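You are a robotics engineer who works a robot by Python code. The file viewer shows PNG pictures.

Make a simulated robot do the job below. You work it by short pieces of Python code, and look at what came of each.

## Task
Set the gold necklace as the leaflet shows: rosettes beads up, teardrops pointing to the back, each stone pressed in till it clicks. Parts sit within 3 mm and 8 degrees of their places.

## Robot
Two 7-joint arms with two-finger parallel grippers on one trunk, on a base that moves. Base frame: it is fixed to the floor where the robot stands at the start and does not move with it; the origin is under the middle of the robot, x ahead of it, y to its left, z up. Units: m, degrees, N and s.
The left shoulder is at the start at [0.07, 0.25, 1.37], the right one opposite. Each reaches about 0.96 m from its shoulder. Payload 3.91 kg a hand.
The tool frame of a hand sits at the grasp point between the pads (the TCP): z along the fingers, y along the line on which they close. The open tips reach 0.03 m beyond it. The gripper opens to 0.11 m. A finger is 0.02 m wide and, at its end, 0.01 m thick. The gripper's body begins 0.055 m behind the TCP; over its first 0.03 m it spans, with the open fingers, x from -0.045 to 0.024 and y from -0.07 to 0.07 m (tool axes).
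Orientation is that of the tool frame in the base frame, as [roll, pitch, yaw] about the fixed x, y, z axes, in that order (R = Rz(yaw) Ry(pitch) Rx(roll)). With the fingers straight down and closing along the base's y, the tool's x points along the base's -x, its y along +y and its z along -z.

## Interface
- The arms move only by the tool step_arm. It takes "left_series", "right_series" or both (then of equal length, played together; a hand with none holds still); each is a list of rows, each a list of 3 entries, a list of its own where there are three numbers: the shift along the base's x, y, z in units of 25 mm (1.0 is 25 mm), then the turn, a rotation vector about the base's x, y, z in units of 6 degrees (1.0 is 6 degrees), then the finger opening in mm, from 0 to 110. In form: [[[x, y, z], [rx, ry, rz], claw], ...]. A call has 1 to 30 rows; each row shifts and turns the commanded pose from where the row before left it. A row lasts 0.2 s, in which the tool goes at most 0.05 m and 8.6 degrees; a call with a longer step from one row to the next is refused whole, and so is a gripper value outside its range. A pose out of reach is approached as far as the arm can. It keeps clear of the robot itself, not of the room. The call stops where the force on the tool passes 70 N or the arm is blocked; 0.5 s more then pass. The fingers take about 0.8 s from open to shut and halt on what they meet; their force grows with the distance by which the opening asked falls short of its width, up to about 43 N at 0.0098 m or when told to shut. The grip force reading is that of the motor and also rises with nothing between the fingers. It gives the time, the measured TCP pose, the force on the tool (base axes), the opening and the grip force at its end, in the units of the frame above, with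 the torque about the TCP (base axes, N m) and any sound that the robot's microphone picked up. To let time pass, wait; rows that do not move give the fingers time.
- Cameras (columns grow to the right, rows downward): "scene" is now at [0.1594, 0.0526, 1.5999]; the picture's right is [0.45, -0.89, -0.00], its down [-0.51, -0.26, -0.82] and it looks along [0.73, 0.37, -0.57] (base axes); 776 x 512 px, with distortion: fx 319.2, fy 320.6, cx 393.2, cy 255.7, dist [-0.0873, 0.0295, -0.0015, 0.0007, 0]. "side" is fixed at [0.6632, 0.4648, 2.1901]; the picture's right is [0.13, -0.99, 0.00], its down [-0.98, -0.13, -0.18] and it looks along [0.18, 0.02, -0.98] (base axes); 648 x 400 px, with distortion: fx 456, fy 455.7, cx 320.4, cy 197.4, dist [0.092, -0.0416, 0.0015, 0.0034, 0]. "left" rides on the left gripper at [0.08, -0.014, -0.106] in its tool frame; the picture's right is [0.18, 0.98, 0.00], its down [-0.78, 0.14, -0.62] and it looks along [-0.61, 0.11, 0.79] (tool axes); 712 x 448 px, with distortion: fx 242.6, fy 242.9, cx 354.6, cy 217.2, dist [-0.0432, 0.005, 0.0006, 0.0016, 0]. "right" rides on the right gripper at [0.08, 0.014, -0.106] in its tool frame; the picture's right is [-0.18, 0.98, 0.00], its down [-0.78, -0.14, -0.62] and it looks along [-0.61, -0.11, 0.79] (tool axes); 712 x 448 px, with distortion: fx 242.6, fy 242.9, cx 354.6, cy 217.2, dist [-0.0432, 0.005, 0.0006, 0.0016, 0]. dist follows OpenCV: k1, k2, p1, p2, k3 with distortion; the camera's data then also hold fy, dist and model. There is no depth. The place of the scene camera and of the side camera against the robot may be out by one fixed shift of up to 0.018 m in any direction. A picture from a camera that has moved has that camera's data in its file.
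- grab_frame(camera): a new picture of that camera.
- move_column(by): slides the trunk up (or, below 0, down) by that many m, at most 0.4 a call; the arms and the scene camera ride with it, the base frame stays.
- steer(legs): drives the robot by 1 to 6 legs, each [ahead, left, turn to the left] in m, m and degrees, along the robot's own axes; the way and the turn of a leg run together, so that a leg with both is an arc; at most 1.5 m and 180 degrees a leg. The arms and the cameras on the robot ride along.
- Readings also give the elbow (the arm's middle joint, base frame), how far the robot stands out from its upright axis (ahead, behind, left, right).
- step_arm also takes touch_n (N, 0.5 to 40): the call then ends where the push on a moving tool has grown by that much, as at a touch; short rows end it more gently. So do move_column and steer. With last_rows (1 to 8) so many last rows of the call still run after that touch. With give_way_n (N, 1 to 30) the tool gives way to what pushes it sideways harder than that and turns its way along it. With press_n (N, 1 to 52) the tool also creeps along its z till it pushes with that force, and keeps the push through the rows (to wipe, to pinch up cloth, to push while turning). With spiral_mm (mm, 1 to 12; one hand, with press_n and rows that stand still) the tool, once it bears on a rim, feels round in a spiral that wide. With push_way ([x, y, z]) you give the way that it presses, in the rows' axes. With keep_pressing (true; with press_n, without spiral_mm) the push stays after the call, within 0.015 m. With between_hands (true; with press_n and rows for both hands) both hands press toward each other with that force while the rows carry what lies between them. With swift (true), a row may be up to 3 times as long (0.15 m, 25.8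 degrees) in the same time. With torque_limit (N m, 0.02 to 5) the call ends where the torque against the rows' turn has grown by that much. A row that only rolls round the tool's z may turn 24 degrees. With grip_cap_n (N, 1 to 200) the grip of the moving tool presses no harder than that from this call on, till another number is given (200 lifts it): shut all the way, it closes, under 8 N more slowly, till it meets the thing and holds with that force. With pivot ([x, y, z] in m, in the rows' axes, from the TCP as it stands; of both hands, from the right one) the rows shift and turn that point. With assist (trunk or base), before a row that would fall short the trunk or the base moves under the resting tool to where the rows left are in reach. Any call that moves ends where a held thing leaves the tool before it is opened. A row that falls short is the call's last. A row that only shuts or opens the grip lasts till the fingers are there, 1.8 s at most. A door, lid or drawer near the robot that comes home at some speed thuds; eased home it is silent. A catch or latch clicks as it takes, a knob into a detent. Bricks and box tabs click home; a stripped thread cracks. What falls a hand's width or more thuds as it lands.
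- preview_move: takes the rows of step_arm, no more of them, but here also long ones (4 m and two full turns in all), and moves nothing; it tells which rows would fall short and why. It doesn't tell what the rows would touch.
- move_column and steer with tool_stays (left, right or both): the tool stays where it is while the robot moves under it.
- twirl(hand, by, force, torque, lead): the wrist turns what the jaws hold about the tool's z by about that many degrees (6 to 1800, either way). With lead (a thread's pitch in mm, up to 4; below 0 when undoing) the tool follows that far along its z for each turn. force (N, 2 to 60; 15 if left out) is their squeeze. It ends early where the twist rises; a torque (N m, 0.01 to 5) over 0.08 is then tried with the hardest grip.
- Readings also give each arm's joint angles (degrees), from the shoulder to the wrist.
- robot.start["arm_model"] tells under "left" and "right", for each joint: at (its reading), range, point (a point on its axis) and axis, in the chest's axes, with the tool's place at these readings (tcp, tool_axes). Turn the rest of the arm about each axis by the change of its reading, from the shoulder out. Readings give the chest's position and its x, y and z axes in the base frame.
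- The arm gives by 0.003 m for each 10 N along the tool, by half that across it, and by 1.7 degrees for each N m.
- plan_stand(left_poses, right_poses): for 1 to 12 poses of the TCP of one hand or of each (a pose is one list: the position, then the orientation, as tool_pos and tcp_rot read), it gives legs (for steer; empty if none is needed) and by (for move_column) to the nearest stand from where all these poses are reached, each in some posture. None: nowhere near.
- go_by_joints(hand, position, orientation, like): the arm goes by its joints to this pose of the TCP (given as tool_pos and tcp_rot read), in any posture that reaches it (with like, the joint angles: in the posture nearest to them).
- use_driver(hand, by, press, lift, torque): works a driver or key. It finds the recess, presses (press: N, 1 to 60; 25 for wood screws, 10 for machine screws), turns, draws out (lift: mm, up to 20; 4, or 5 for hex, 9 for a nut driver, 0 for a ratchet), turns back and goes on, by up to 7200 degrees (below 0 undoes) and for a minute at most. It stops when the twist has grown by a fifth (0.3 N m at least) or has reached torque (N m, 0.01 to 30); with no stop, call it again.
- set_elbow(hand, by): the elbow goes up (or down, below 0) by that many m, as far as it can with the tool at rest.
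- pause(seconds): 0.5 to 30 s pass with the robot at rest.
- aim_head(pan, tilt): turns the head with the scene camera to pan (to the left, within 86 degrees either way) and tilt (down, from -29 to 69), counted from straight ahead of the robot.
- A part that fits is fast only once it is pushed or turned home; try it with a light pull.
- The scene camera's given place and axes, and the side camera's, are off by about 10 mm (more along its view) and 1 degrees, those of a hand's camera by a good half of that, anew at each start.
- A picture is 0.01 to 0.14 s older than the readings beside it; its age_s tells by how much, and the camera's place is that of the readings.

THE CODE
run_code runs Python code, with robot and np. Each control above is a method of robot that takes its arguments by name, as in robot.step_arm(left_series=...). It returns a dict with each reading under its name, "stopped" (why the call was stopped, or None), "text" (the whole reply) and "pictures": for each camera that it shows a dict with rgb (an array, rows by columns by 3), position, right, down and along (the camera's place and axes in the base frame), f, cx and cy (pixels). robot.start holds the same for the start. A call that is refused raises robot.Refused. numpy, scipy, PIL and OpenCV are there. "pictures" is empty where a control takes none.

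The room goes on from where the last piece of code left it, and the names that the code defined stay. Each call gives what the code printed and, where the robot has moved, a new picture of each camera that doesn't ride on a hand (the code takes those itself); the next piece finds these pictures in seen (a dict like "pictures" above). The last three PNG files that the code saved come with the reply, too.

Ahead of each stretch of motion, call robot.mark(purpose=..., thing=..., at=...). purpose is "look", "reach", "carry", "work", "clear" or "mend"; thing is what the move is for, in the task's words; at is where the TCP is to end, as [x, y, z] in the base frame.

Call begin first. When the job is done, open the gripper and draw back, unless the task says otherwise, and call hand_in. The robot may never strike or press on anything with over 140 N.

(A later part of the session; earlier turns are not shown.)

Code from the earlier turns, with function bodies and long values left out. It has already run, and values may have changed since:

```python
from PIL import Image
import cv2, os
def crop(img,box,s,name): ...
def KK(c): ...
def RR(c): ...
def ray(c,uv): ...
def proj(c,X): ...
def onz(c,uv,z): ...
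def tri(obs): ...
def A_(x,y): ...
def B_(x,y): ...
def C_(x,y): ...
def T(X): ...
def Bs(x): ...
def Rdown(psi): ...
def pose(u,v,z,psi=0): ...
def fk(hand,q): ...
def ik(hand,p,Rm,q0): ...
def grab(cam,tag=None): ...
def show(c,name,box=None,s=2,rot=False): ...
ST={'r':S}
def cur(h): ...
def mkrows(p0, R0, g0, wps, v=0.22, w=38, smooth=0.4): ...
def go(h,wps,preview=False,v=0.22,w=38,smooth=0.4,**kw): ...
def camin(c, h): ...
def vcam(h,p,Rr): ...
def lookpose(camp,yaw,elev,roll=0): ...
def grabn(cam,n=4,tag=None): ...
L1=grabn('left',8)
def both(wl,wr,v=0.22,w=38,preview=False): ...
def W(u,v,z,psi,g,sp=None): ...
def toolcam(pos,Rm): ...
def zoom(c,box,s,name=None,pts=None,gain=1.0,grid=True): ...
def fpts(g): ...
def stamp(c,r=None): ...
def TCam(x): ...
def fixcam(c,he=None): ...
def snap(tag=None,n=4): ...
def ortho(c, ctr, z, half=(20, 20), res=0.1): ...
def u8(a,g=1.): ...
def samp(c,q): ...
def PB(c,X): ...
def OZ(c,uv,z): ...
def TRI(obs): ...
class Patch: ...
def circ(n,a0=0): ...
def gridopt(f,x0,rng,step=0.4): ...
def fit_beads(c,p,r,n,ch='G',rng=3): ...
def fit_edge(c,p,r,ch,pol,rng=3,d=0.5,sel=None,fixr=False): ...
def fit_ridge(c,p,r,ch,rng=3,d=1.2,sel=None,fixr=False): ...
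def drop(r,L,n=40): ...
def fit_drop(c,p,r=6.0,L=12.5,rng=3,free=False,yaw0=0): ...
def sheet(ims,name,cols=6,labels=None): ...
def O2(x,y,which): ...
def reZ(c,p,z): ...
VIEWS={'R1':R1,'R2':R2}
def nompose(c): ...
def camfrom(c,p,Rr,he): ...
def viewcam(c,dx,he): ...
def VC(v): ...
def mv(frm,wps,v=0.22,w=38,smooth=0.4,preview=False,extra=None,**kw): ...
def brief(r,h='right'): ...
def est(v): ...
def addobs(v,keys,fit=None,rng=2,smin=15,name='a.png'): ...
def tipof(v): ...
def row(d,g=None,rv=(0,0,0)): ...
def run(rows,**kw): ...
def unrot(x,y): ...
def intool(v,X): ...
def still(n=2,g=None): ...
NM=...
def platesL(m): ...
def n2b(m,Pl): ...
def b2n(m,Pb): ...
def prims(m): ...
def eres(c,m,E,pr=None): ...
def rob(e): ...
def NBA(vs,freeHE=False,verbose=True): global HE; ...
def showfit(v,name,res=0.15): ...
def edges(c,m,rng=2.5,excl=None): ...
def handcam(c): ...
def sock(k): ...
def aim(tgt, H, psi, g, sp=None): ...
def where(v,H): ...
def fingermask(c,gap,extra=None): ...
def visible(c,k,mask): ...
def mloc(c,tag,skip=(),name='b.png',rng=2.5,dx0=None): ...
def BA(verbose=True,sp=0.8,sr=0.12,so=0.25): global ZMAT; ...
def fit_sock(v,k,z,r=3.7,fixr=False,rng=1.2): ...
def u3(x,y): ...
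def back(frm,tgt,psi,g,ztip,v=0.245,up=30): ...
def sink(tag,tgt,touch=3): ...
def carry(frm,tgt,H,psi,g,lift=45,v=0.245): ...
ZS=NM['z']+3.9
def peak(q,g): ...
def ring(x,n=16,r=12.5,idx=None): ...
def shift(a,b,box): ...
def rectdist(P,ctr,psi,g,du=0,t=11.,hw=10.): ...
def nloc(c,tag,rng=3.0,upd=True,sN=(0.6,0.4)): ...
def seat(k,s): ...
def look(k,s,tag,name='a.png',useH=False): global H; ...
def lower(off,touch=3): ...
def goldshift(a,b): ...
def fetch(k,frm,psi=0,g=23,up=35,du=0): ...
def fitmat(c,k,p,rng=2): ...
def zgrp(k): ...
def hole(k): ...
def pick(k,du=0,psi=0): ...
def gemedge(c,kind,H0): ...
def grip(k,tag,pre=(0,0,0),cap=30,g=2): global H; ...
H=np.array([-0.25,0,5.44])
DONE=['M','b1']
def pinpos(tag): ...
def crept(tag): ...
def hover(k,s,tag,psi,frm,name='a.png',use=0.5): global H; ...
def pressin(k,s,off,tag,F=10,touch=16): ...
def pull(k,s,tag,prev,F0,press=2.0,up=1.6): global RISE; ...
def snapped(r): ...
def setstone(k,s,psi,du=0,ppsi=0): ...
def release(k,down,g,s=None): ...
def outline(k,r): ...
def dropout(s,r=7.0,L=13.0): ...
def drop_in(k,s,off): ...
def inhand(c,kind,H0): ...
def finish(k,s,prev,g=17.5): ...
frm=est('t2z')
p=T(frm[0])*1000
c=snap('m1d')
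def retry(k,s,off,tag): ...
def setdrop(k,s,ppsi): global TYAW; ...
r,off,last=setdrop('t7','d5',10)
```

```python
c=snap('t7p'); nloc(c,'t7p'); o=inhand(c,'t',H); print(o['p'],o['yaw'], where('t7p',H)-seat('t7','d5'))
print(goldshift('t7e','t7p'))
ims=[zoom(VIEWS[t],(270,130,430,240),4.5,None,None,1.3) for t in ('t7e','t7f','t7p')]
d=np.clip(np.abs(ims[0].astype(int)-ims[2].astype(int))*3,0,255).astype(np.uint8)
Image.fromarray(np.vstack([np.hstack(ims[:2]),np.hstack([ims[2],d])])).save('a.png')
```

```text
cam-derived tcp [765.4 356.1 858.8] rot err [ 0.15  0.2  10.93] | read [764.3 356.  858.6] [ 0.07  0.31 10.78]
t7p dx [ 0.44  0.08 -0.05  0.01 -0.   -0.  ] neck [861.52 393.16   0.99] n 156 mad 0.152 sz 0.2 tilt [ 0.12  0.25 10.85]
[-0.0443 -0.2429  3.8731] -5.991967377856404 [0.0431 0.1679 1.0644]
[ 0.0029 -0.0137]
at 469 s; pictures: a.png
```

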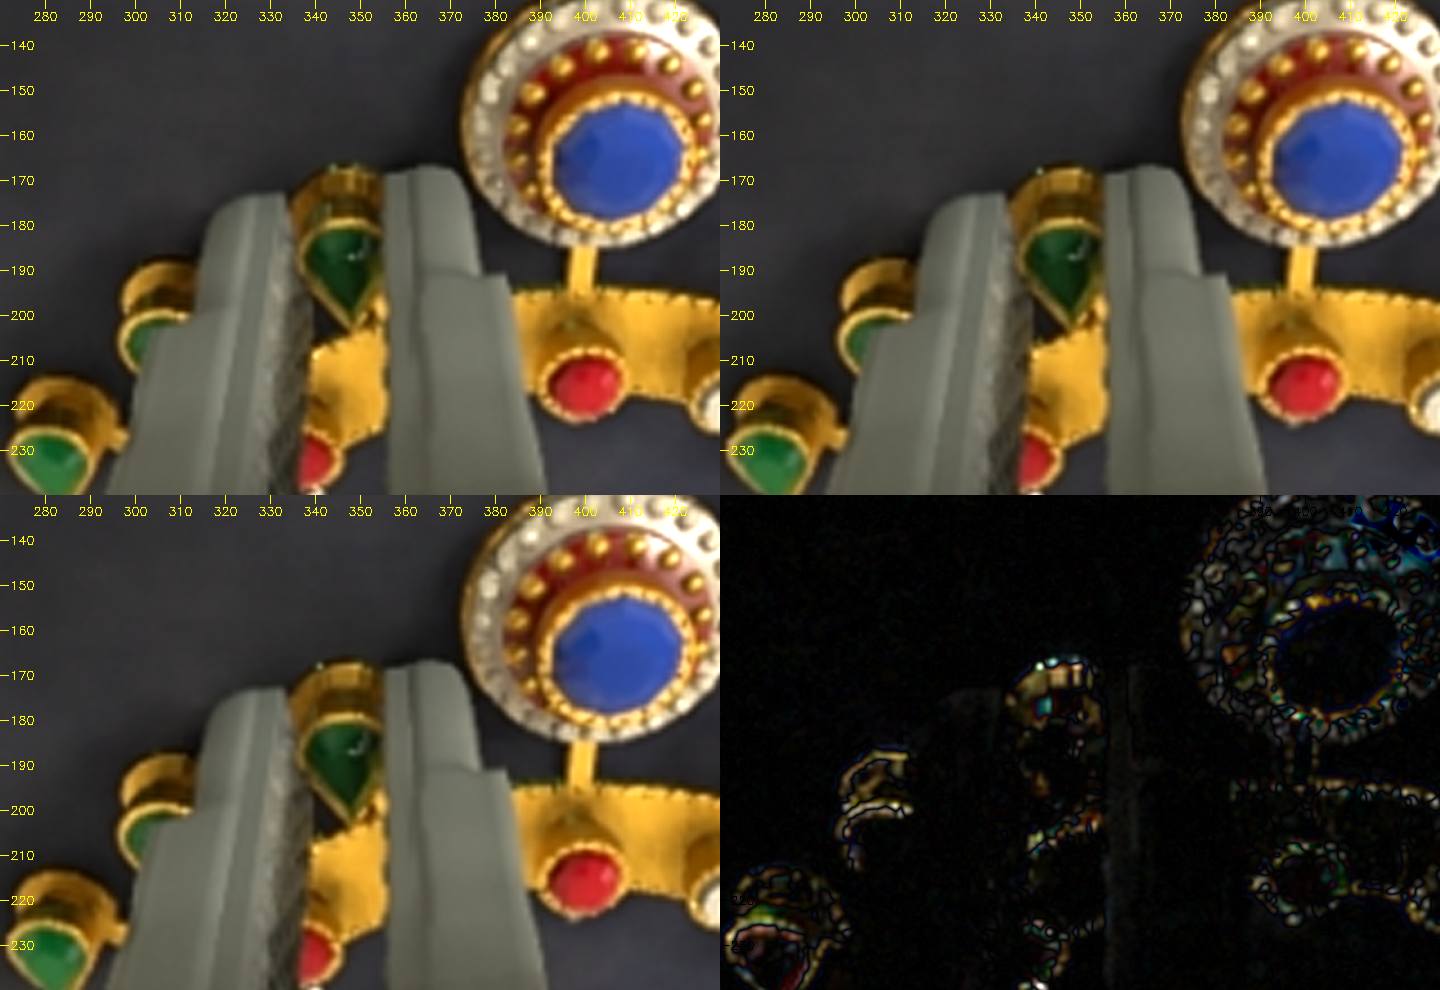

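```python
ims=[]
for tag,h in (('t6e',4.44),('t5e',4.32),('t7c',3.87),('t7d',3.87),('t7p',3.87),('t4g',3.99)):
    hc=handcam(VIEWS[tag]); im=np.clip(ortho(hc,np.array([3.,0]),h,(13,9),0.04)*1.7,0,255).astype(np.uint8).copy()
    o=fit_drop(hc,np.array([0.5,0,h]),rng=1.5,yaw0={'t6e':0,'t5e':-7,'t4g':11}.get(tag,-10))
    px=lambda u,v:(int(round((9-v)/0.04)),int(round((16-u)/0.04)))
    for a in (-15,-10,-5,0,5,10,15):
        cv2.line(im,px(o['p'][0]+14*np.cos(np.radians(a)),14*np.sin(np.radians(a))),px(o['p'][0]+15.2*np.cos(np.radians(a)),15.2*np.sin(np.radians(a))),(0,255,255) if a else (255,0,255),1)
    cv2.putText(im,'%s %.1f'%(tag,o['yaw']),(5,640),0,0.7,(255,255,255),1); ims.append(im)
Image.fromarray(np.vstack([np.hstack(ims[:3]),np.hstack(ims[3:])])).save('a.png')
```

```text
at 469 s; pictures: a.png
```

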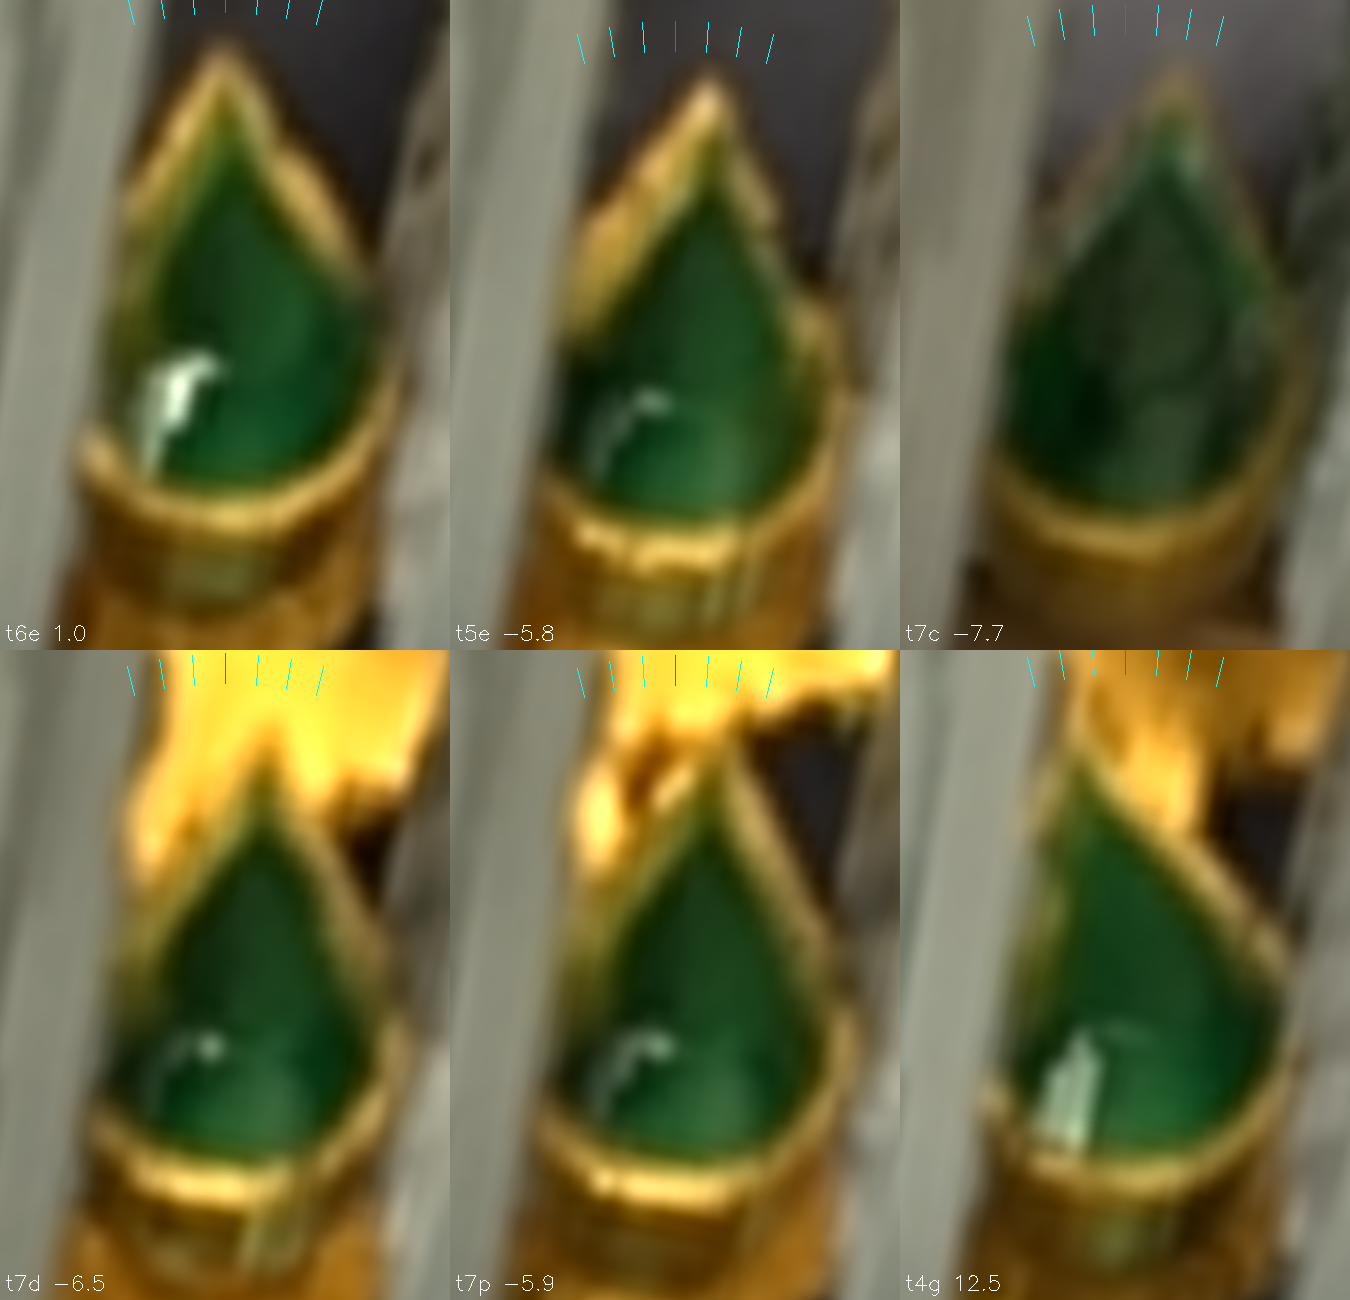

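```python
robot.mark(purpose="mend",thing="teardrop",at=list(ST['r']['right_tool_pos']))
r=run([row((0,0,2.0)),row((0,0,2.2)),row((0,0,1.6),rv=(0,0,-1.3))]+still(1))
TYAW=-8; off=look('t7','d5','t7q',name='b.png')
assert np.abs(off[:2]).max()<2.5
r=lower(off-[0.1,0.1,0]); off=look('t7','d5','t7r'); last='t7r'
if not snapped(r) and np.linalg.norm(off[:2]-[0.1,0.1])<0.7 and off[2]<3.2:
    r,off=pressin('t7','d5',off,'t7s',F=8); last='t7s'
print('SNAP',snapped(r),last)
```

```text
t 470.5 stop None uvz [763.4 355.7 863.7] F [-0.2  0.3  0.4] Tq [-0.02 -0.03 -0.03] gap 0.0126 gf 25.3 elbow [ 0.79 -0.02  1.06]
cam-derived tcp [765.  356.5 863.8] rot err [-0.01  0.3   9.49] | read [763.4 355.7 863.7] [0.07 0.31 9.48]
t7q dx [ 0.65 -0.52  0.45  0.05 -0.02 -0.03] neck [861.15 393.45   1.01] n 180 mad 0.128 sz 0.21 tilt [0.08 0.28 9.46]
seen H [-0.06 -0.28  3.87] 37 -5.654874945280885 off [ 0.01 -0.67  6.61]
t 472.8 stop stopped in row 9 (right hand): the force on the tool changed by as much as was asked; the commanded pose now lies on the row's line, as far along as the tool got uvz [765.7 355.1 857.4] F [-0.7  0.2 -2.4] Tq [ 0.02  0.   -0.02] gap 0.0126 gf 25.6 elbow [ 0.79 -0.02  1.06]
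   >> heard: snap
   >> stopped in row 9 (right hand): the force on the tool changed by as much as was asked; the commanded pose now lies on the row's line, as far along as the tool got
cam-derived tcp [764.5 356.9 857.7] rot err [-0.05  0.33  9.45] | read [765.7 355.1 857.4] [0.07 0.31 9.58]
t7r dx [ 0.01  0.07 -0.01  0.02 -0.   -0.01] neck [861.14 393.42   1.09] n 161 mad 0.128 sz 0.21 tilt [0.03 0.31 9.51]
seen H [-0.06 -0.3   3.87] 39 -4.762048230761598 off [ 0.19 -0.06 -0.01]
SNAP True t7r
at 473 s; pictures: scene, side, b.png, a.png
```

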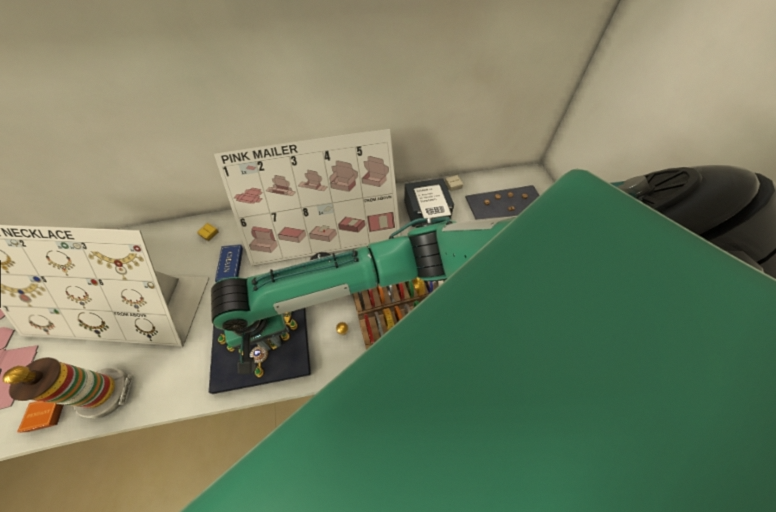

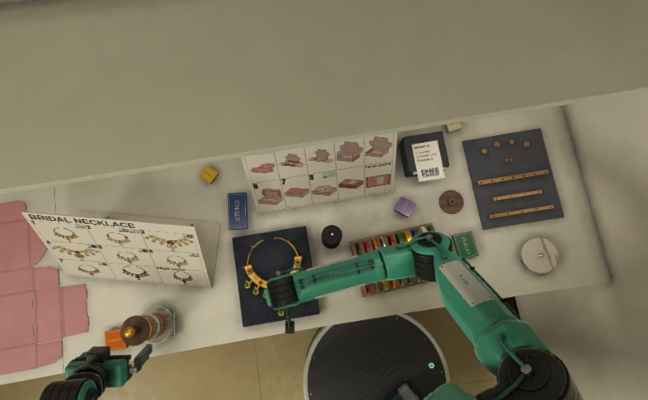

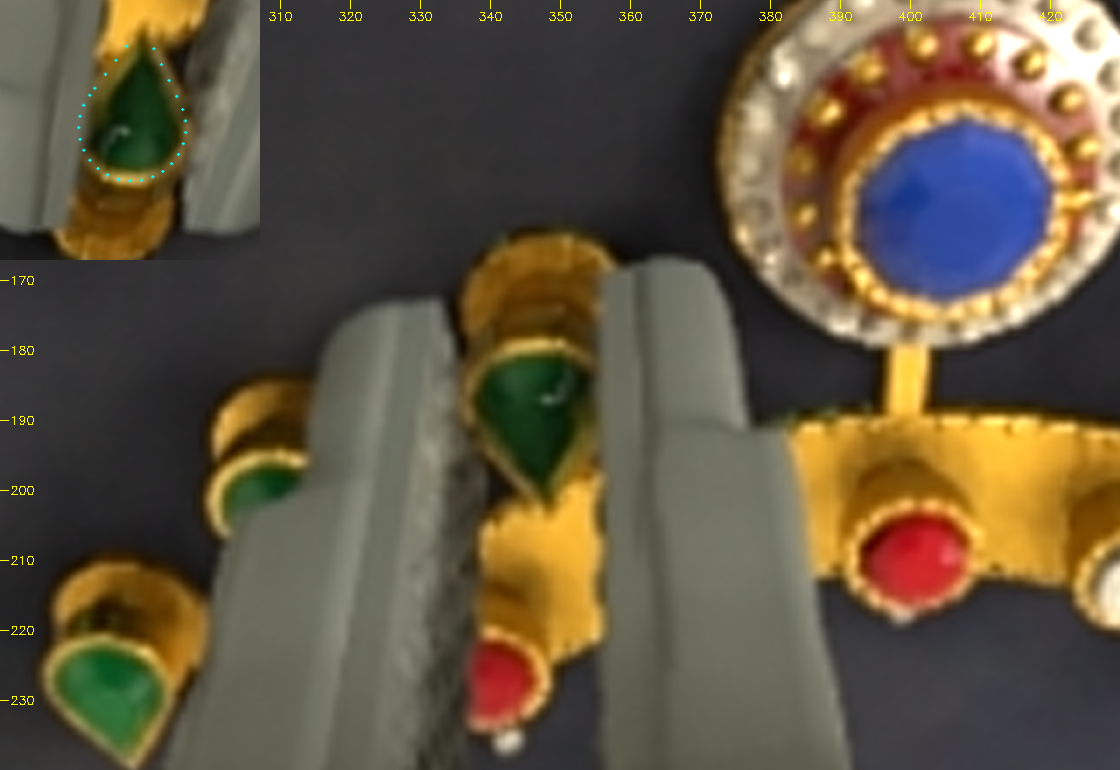

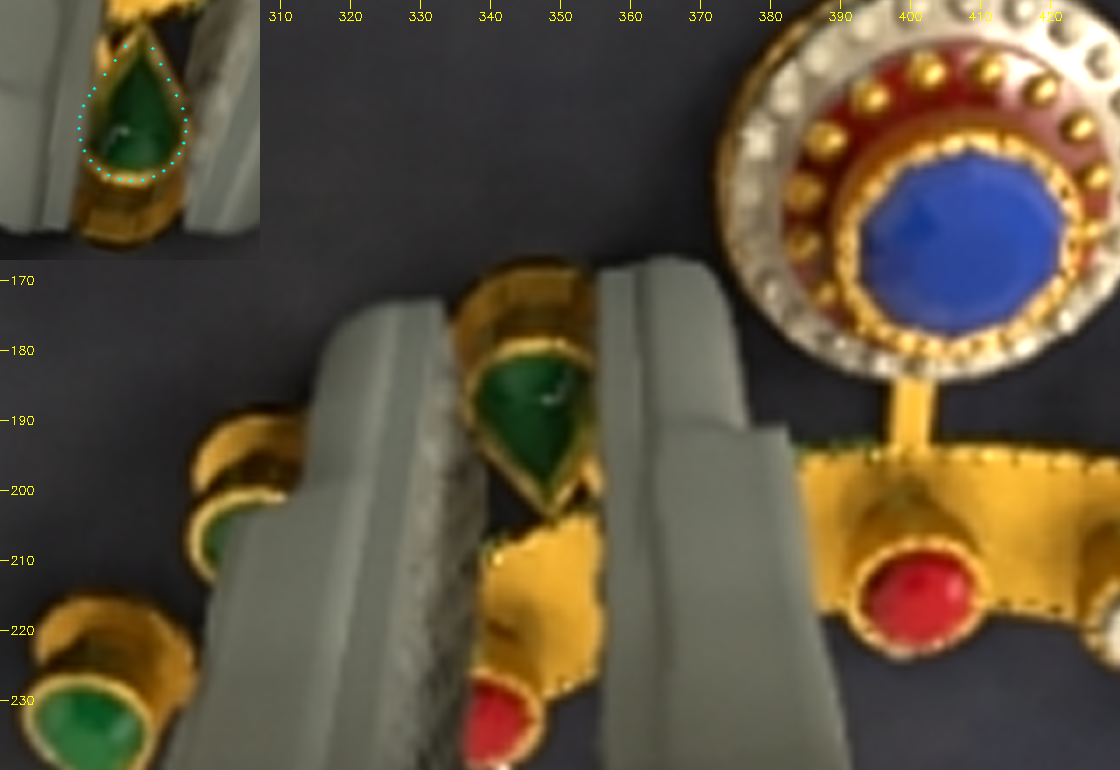

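```python
r=release('t7',1.8,17,None); print('pop' in r['text'])
vc=VC('t7z'); st=seat('t7','d5'); o=fit_drop(vc,st+[0,0,0.7],rng=2); print(o['p']-st,o['yaw'],o['s'],NM['yaw'])
a=zoom(VIEWS['t7z'],(270,130,430,240),7,None,None,1.3); a[:260,:260]=o['im']; Image.fromarray(a).save('a.png')
```

```text
t 474.3 stop None uvz [766.1 355.6 856.7] F [-0.5 -0.6 -0.1] Tq [ 0.01 -0.    0.03] gap 0.0168 gf 0.0 elbow [ 0.79 -0.01  1.06]
cam-derived tcp [765.5 357.9 857.5] rot err [-0.15  0.27  9.51] | read [766.1 355.6 856.7] [-0.03  0.3   9.58]
t7z dx [-0.23 -0.08 -0.23  0.02  0.   -0.  ] neck [861.5  393.55   1.25] n 170 mad 0.113 sz 0.2 tilt [-0.07  0.28  9.55]
t7z necklace against pins {'l': [-1.2, -0.9], 'r': [0.8, -0.8]}
False
[ 0.9306 -0.0746  0.7   ] 2.9447584924196533 50.154518127441406 1.2507231362260554
at 474 s; pictures: scene, side, a.png
```

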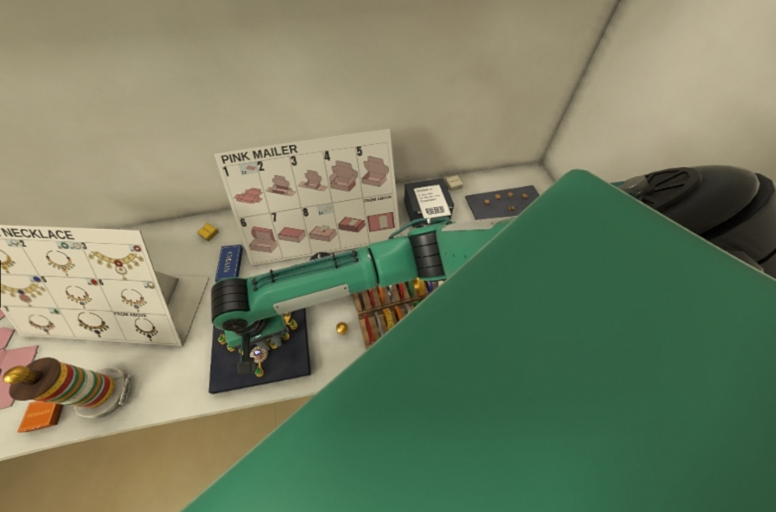

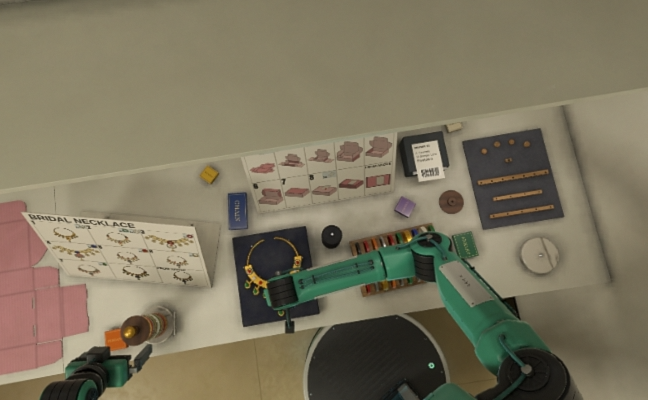

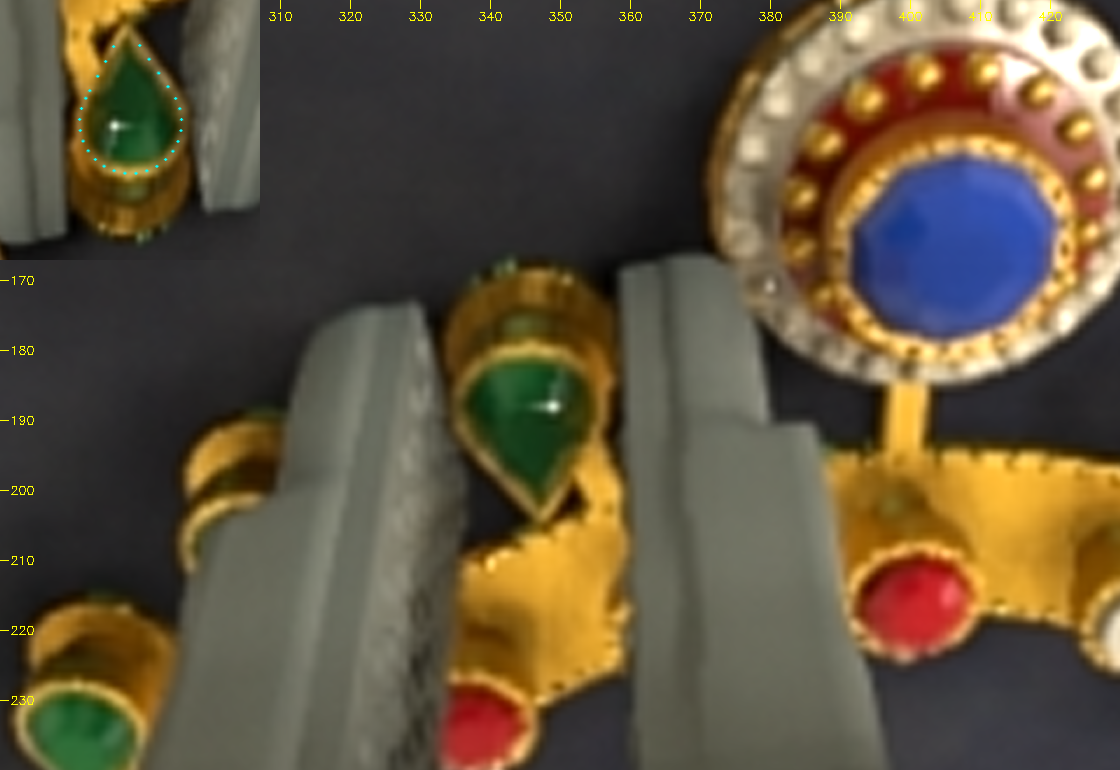

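```python
DONE.append('d5')
frm=est('t7z'); p=T(frm[0])*1000
robot.mark(purpose="clear",thing="gold necklace",at=list(Bs(np.array([790,375,985])/1000)))
r=mv(frm,[W(p[0],p[1],p[2]+15,9.5,17,0.06),W(p[0]+2,p[1]+1,p[2]+40,9.5,24,0.14),W(790,375,985,5,80,0.2)],extra=still(2,80))
c=snap('end'); print(r['text'][:900])
zoom(c,(230,10,500,200),5,'a.png',gain=1.3)
```

```text
t 476.2 stop None uvz [789.2 374.5 985.3] F [-0.3 -0.4  0.1] Tq [-0.03 -0.    0.  ] gap 0.0796 gf 0.0 elbow [0.82 0.01 1.09]
cam-derived tcp [788.5 375.5 983.8] rot err [ 0.15 -0.02  5.3 ] | read [789.2 374.5 985.3] [0.2  0.01 5.28]
time_s: 476.2
left_tool_pos: [0.4519, 0.8987, 1.1206]
left_tcp_rot: [-179.9, 14.9, -170.2]
left_force: [-0.3, 0.0, 0.4]
left_mean force: [-0.27, 0.03, 0.0]
left_torque: [-0.01, 0.0, -0.03]
left_finger_gap: 0.11
left_finger_force: 0.1
left_joint angles: [54.3, 60.0, -53.0, 102.7, 74.8, -83.4, -1.8]
left_elbow: [0.0459, 0.7935, 1.2593]
right_tool_pos: [0.6461, 0.5879, 0.9853]
right_tcp_rot: [179.8, 0.0, -157.8]
right_force: [-0.2, -0.5, 0.1]
right_mean force: [0.27, -0.44, -0.1]
right_torque: [-0.03, -0.01, 0.0]
right_finger_gap: 0.0796
right_finger_force: 0.0
right_joint angles: [43.7, 12.9, -63.3, 97.7, 45.3, -104.7, 92.8]
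right_elbow: [0.7808, 0.2494, 1.0945]
right joints allow a turn about the tool's z of: [90.0, -280.0]
trunk travel left (down, up): [-0.807, 0.133]
robot x, y, heading: [0.3123, 0.2103, 47.7]
stands out: [0.655, 0.29, 0.674, 0.393]
chest position: [0.3136, 0.216, 1.372
at 476 s; pictures: scene, side, a.png
```

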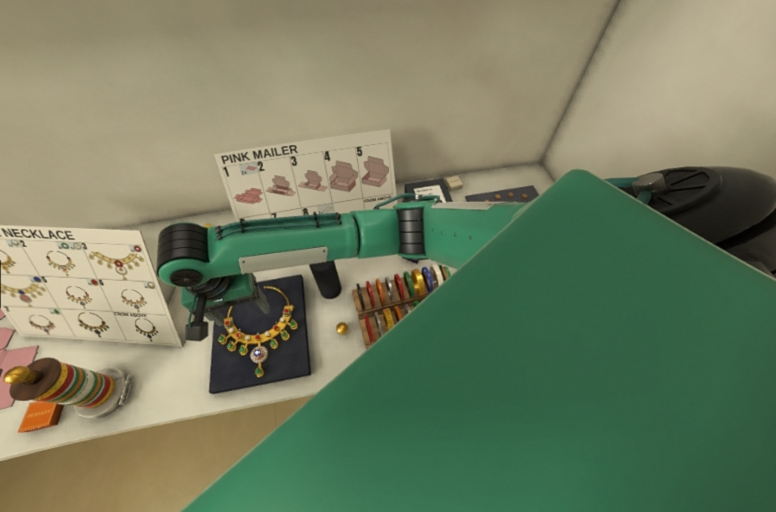

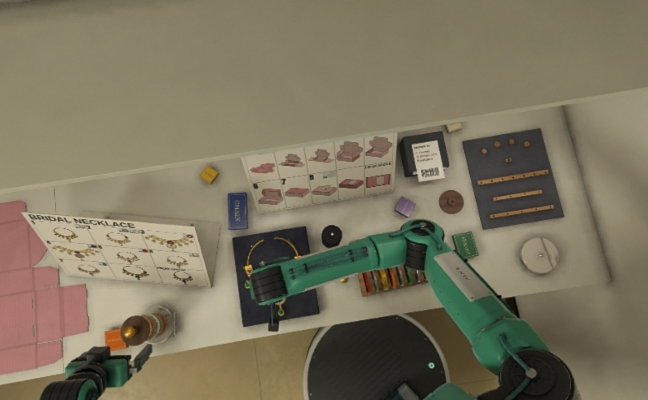

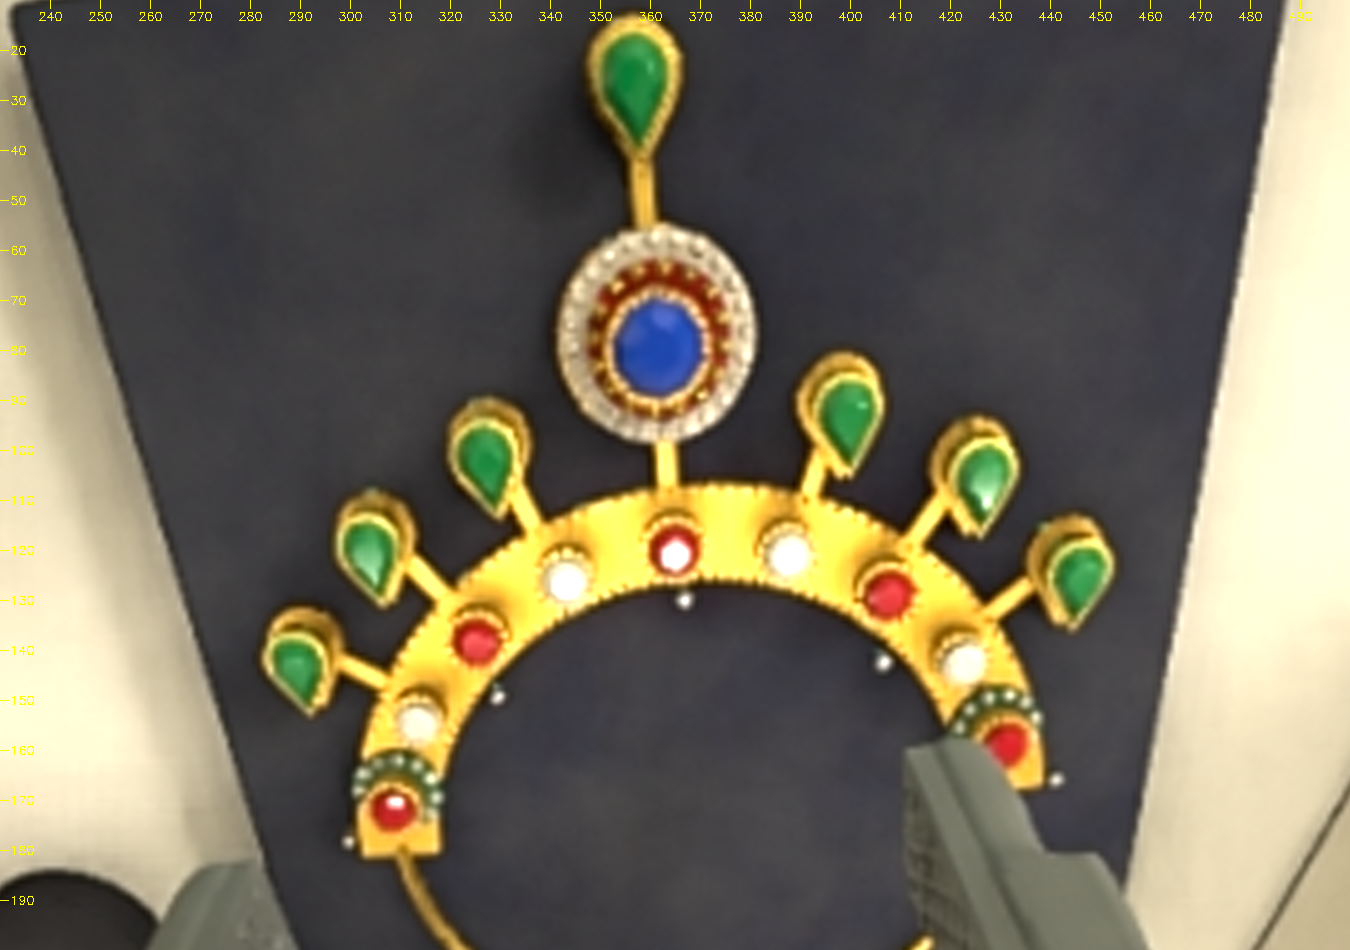

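```python
nloc(c,'end'); vc=VC('end')
for s in ['d1','d2','d3','d4','d5','d6','d7']:
    st=seat('t1',s); o=fit_drop(vc,st+[0,0,1.2],rng=2); print(s,(o['p']-st)[:2].round(1),'heading vs necklace',round(o['yaw']-NM['yaw'],1),round(o['s']))
im=np.clip(ortho(vc,np.array([785,393]),ZS+5,(95,105),0.2)*1.2,0,255).astype(np.uint8); Image.fromarray(im).save('a.png')
s0=robot.start['pictures']['side']['rgb']; s1=seen['side']['rgb']
Image.fromarray(np.vstack([cv2.resize(s0[90:370],None,fx=2,fy=2,interpolation=cv2.INTER_CUBIC),cv2.resize(s1[90:370],None,fx=2,fy=2,interpolation=cv2.INTER_CUBIC)])).save('b.png')
for nm in ('L1','LF','L0'):
    x=globals()[nm]; print(nm,type(x), x.get('cam') if isinstance(x,dict) else None)
zoom(L1,(0,0,712,448),2,'c.png')
```

```text
end dx [ 0.43 -0.03  0.01  0.02 -0.02 -0.  ] neck [861.26 393.56   1.23] n 357 mad 0.123 sz 0.27 tilt [ 0.19 -0.03  5.29]
d1 [0.4 0.2] heading vs necklace -2.5 55
d2 [0.4 0.2] heading vs necklace -1.0 58
d3 [ 0.4 -0.1] heading vs necklace -0.2 60
d4 [ 0.1 -0. ] heading vs necklace -0.0 53
d5 [ 0.4 -0.3] heading vs necklace 3.5 62
d6 [ 0.6 -0.3] heading vs necklace 3.9 53
d7 [ 0.5 -0.2] heading vs necklace 1.5 55
L1 <class 'dict'> left
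LF <class 'numpy.ndarray'> None
L0 <class 'dict'> left
at 476 s; pictures: a.png, b.png, c.png
```

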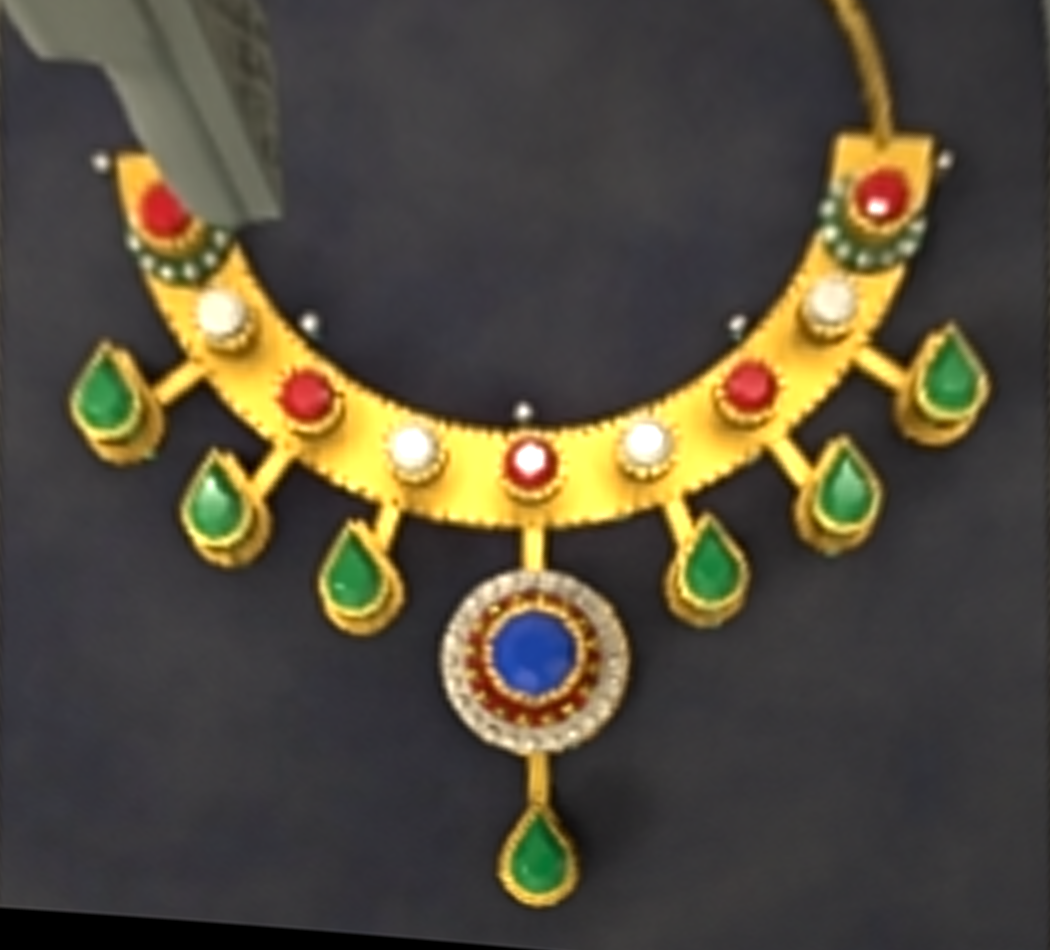

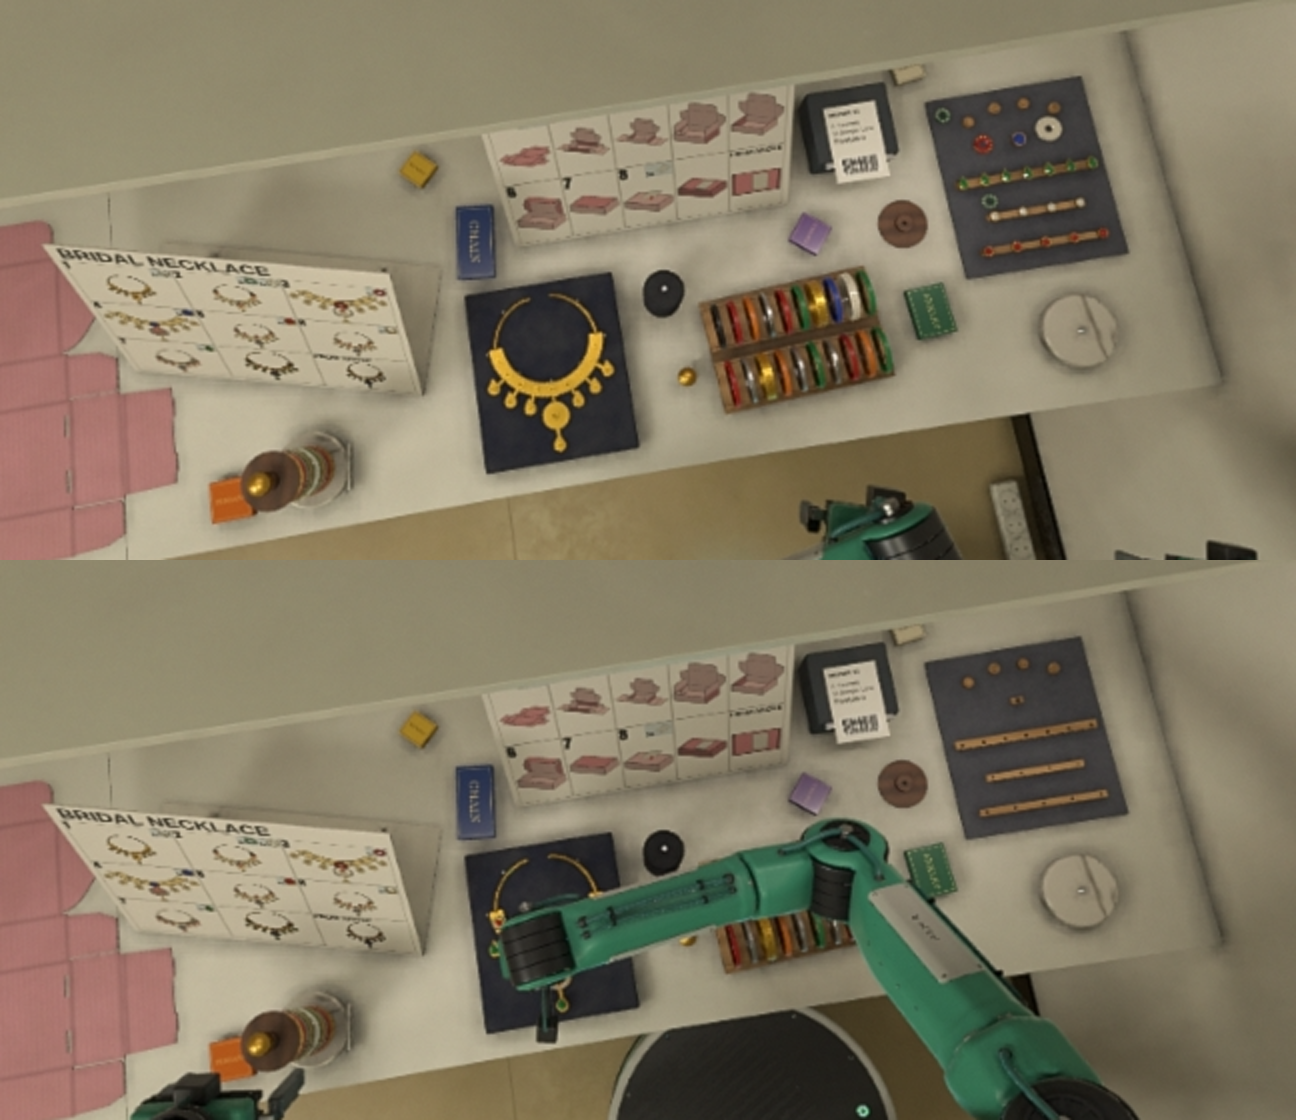

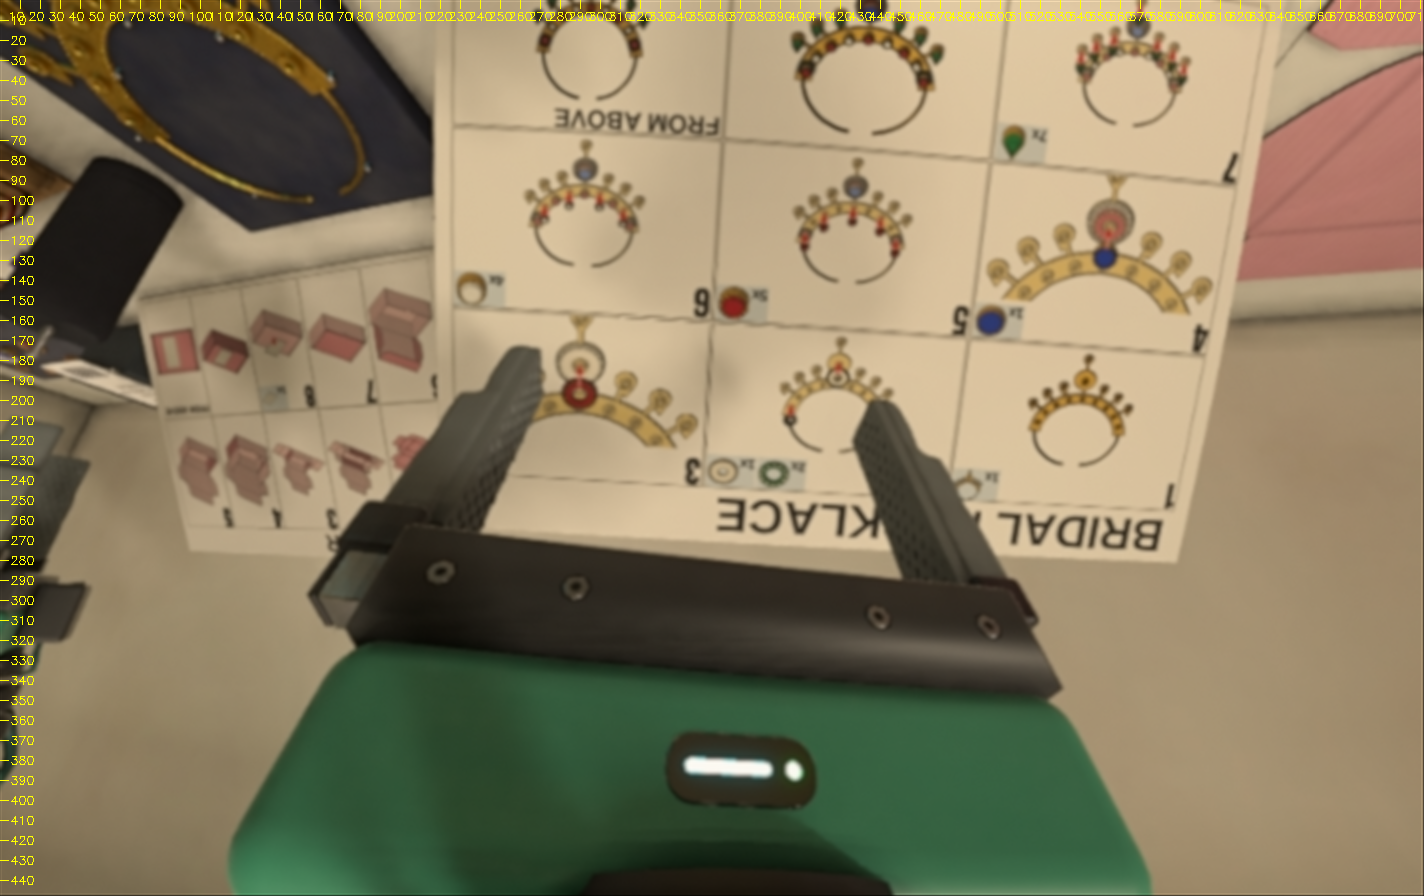

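Request:
hand_in()

```text
Handed in.
```

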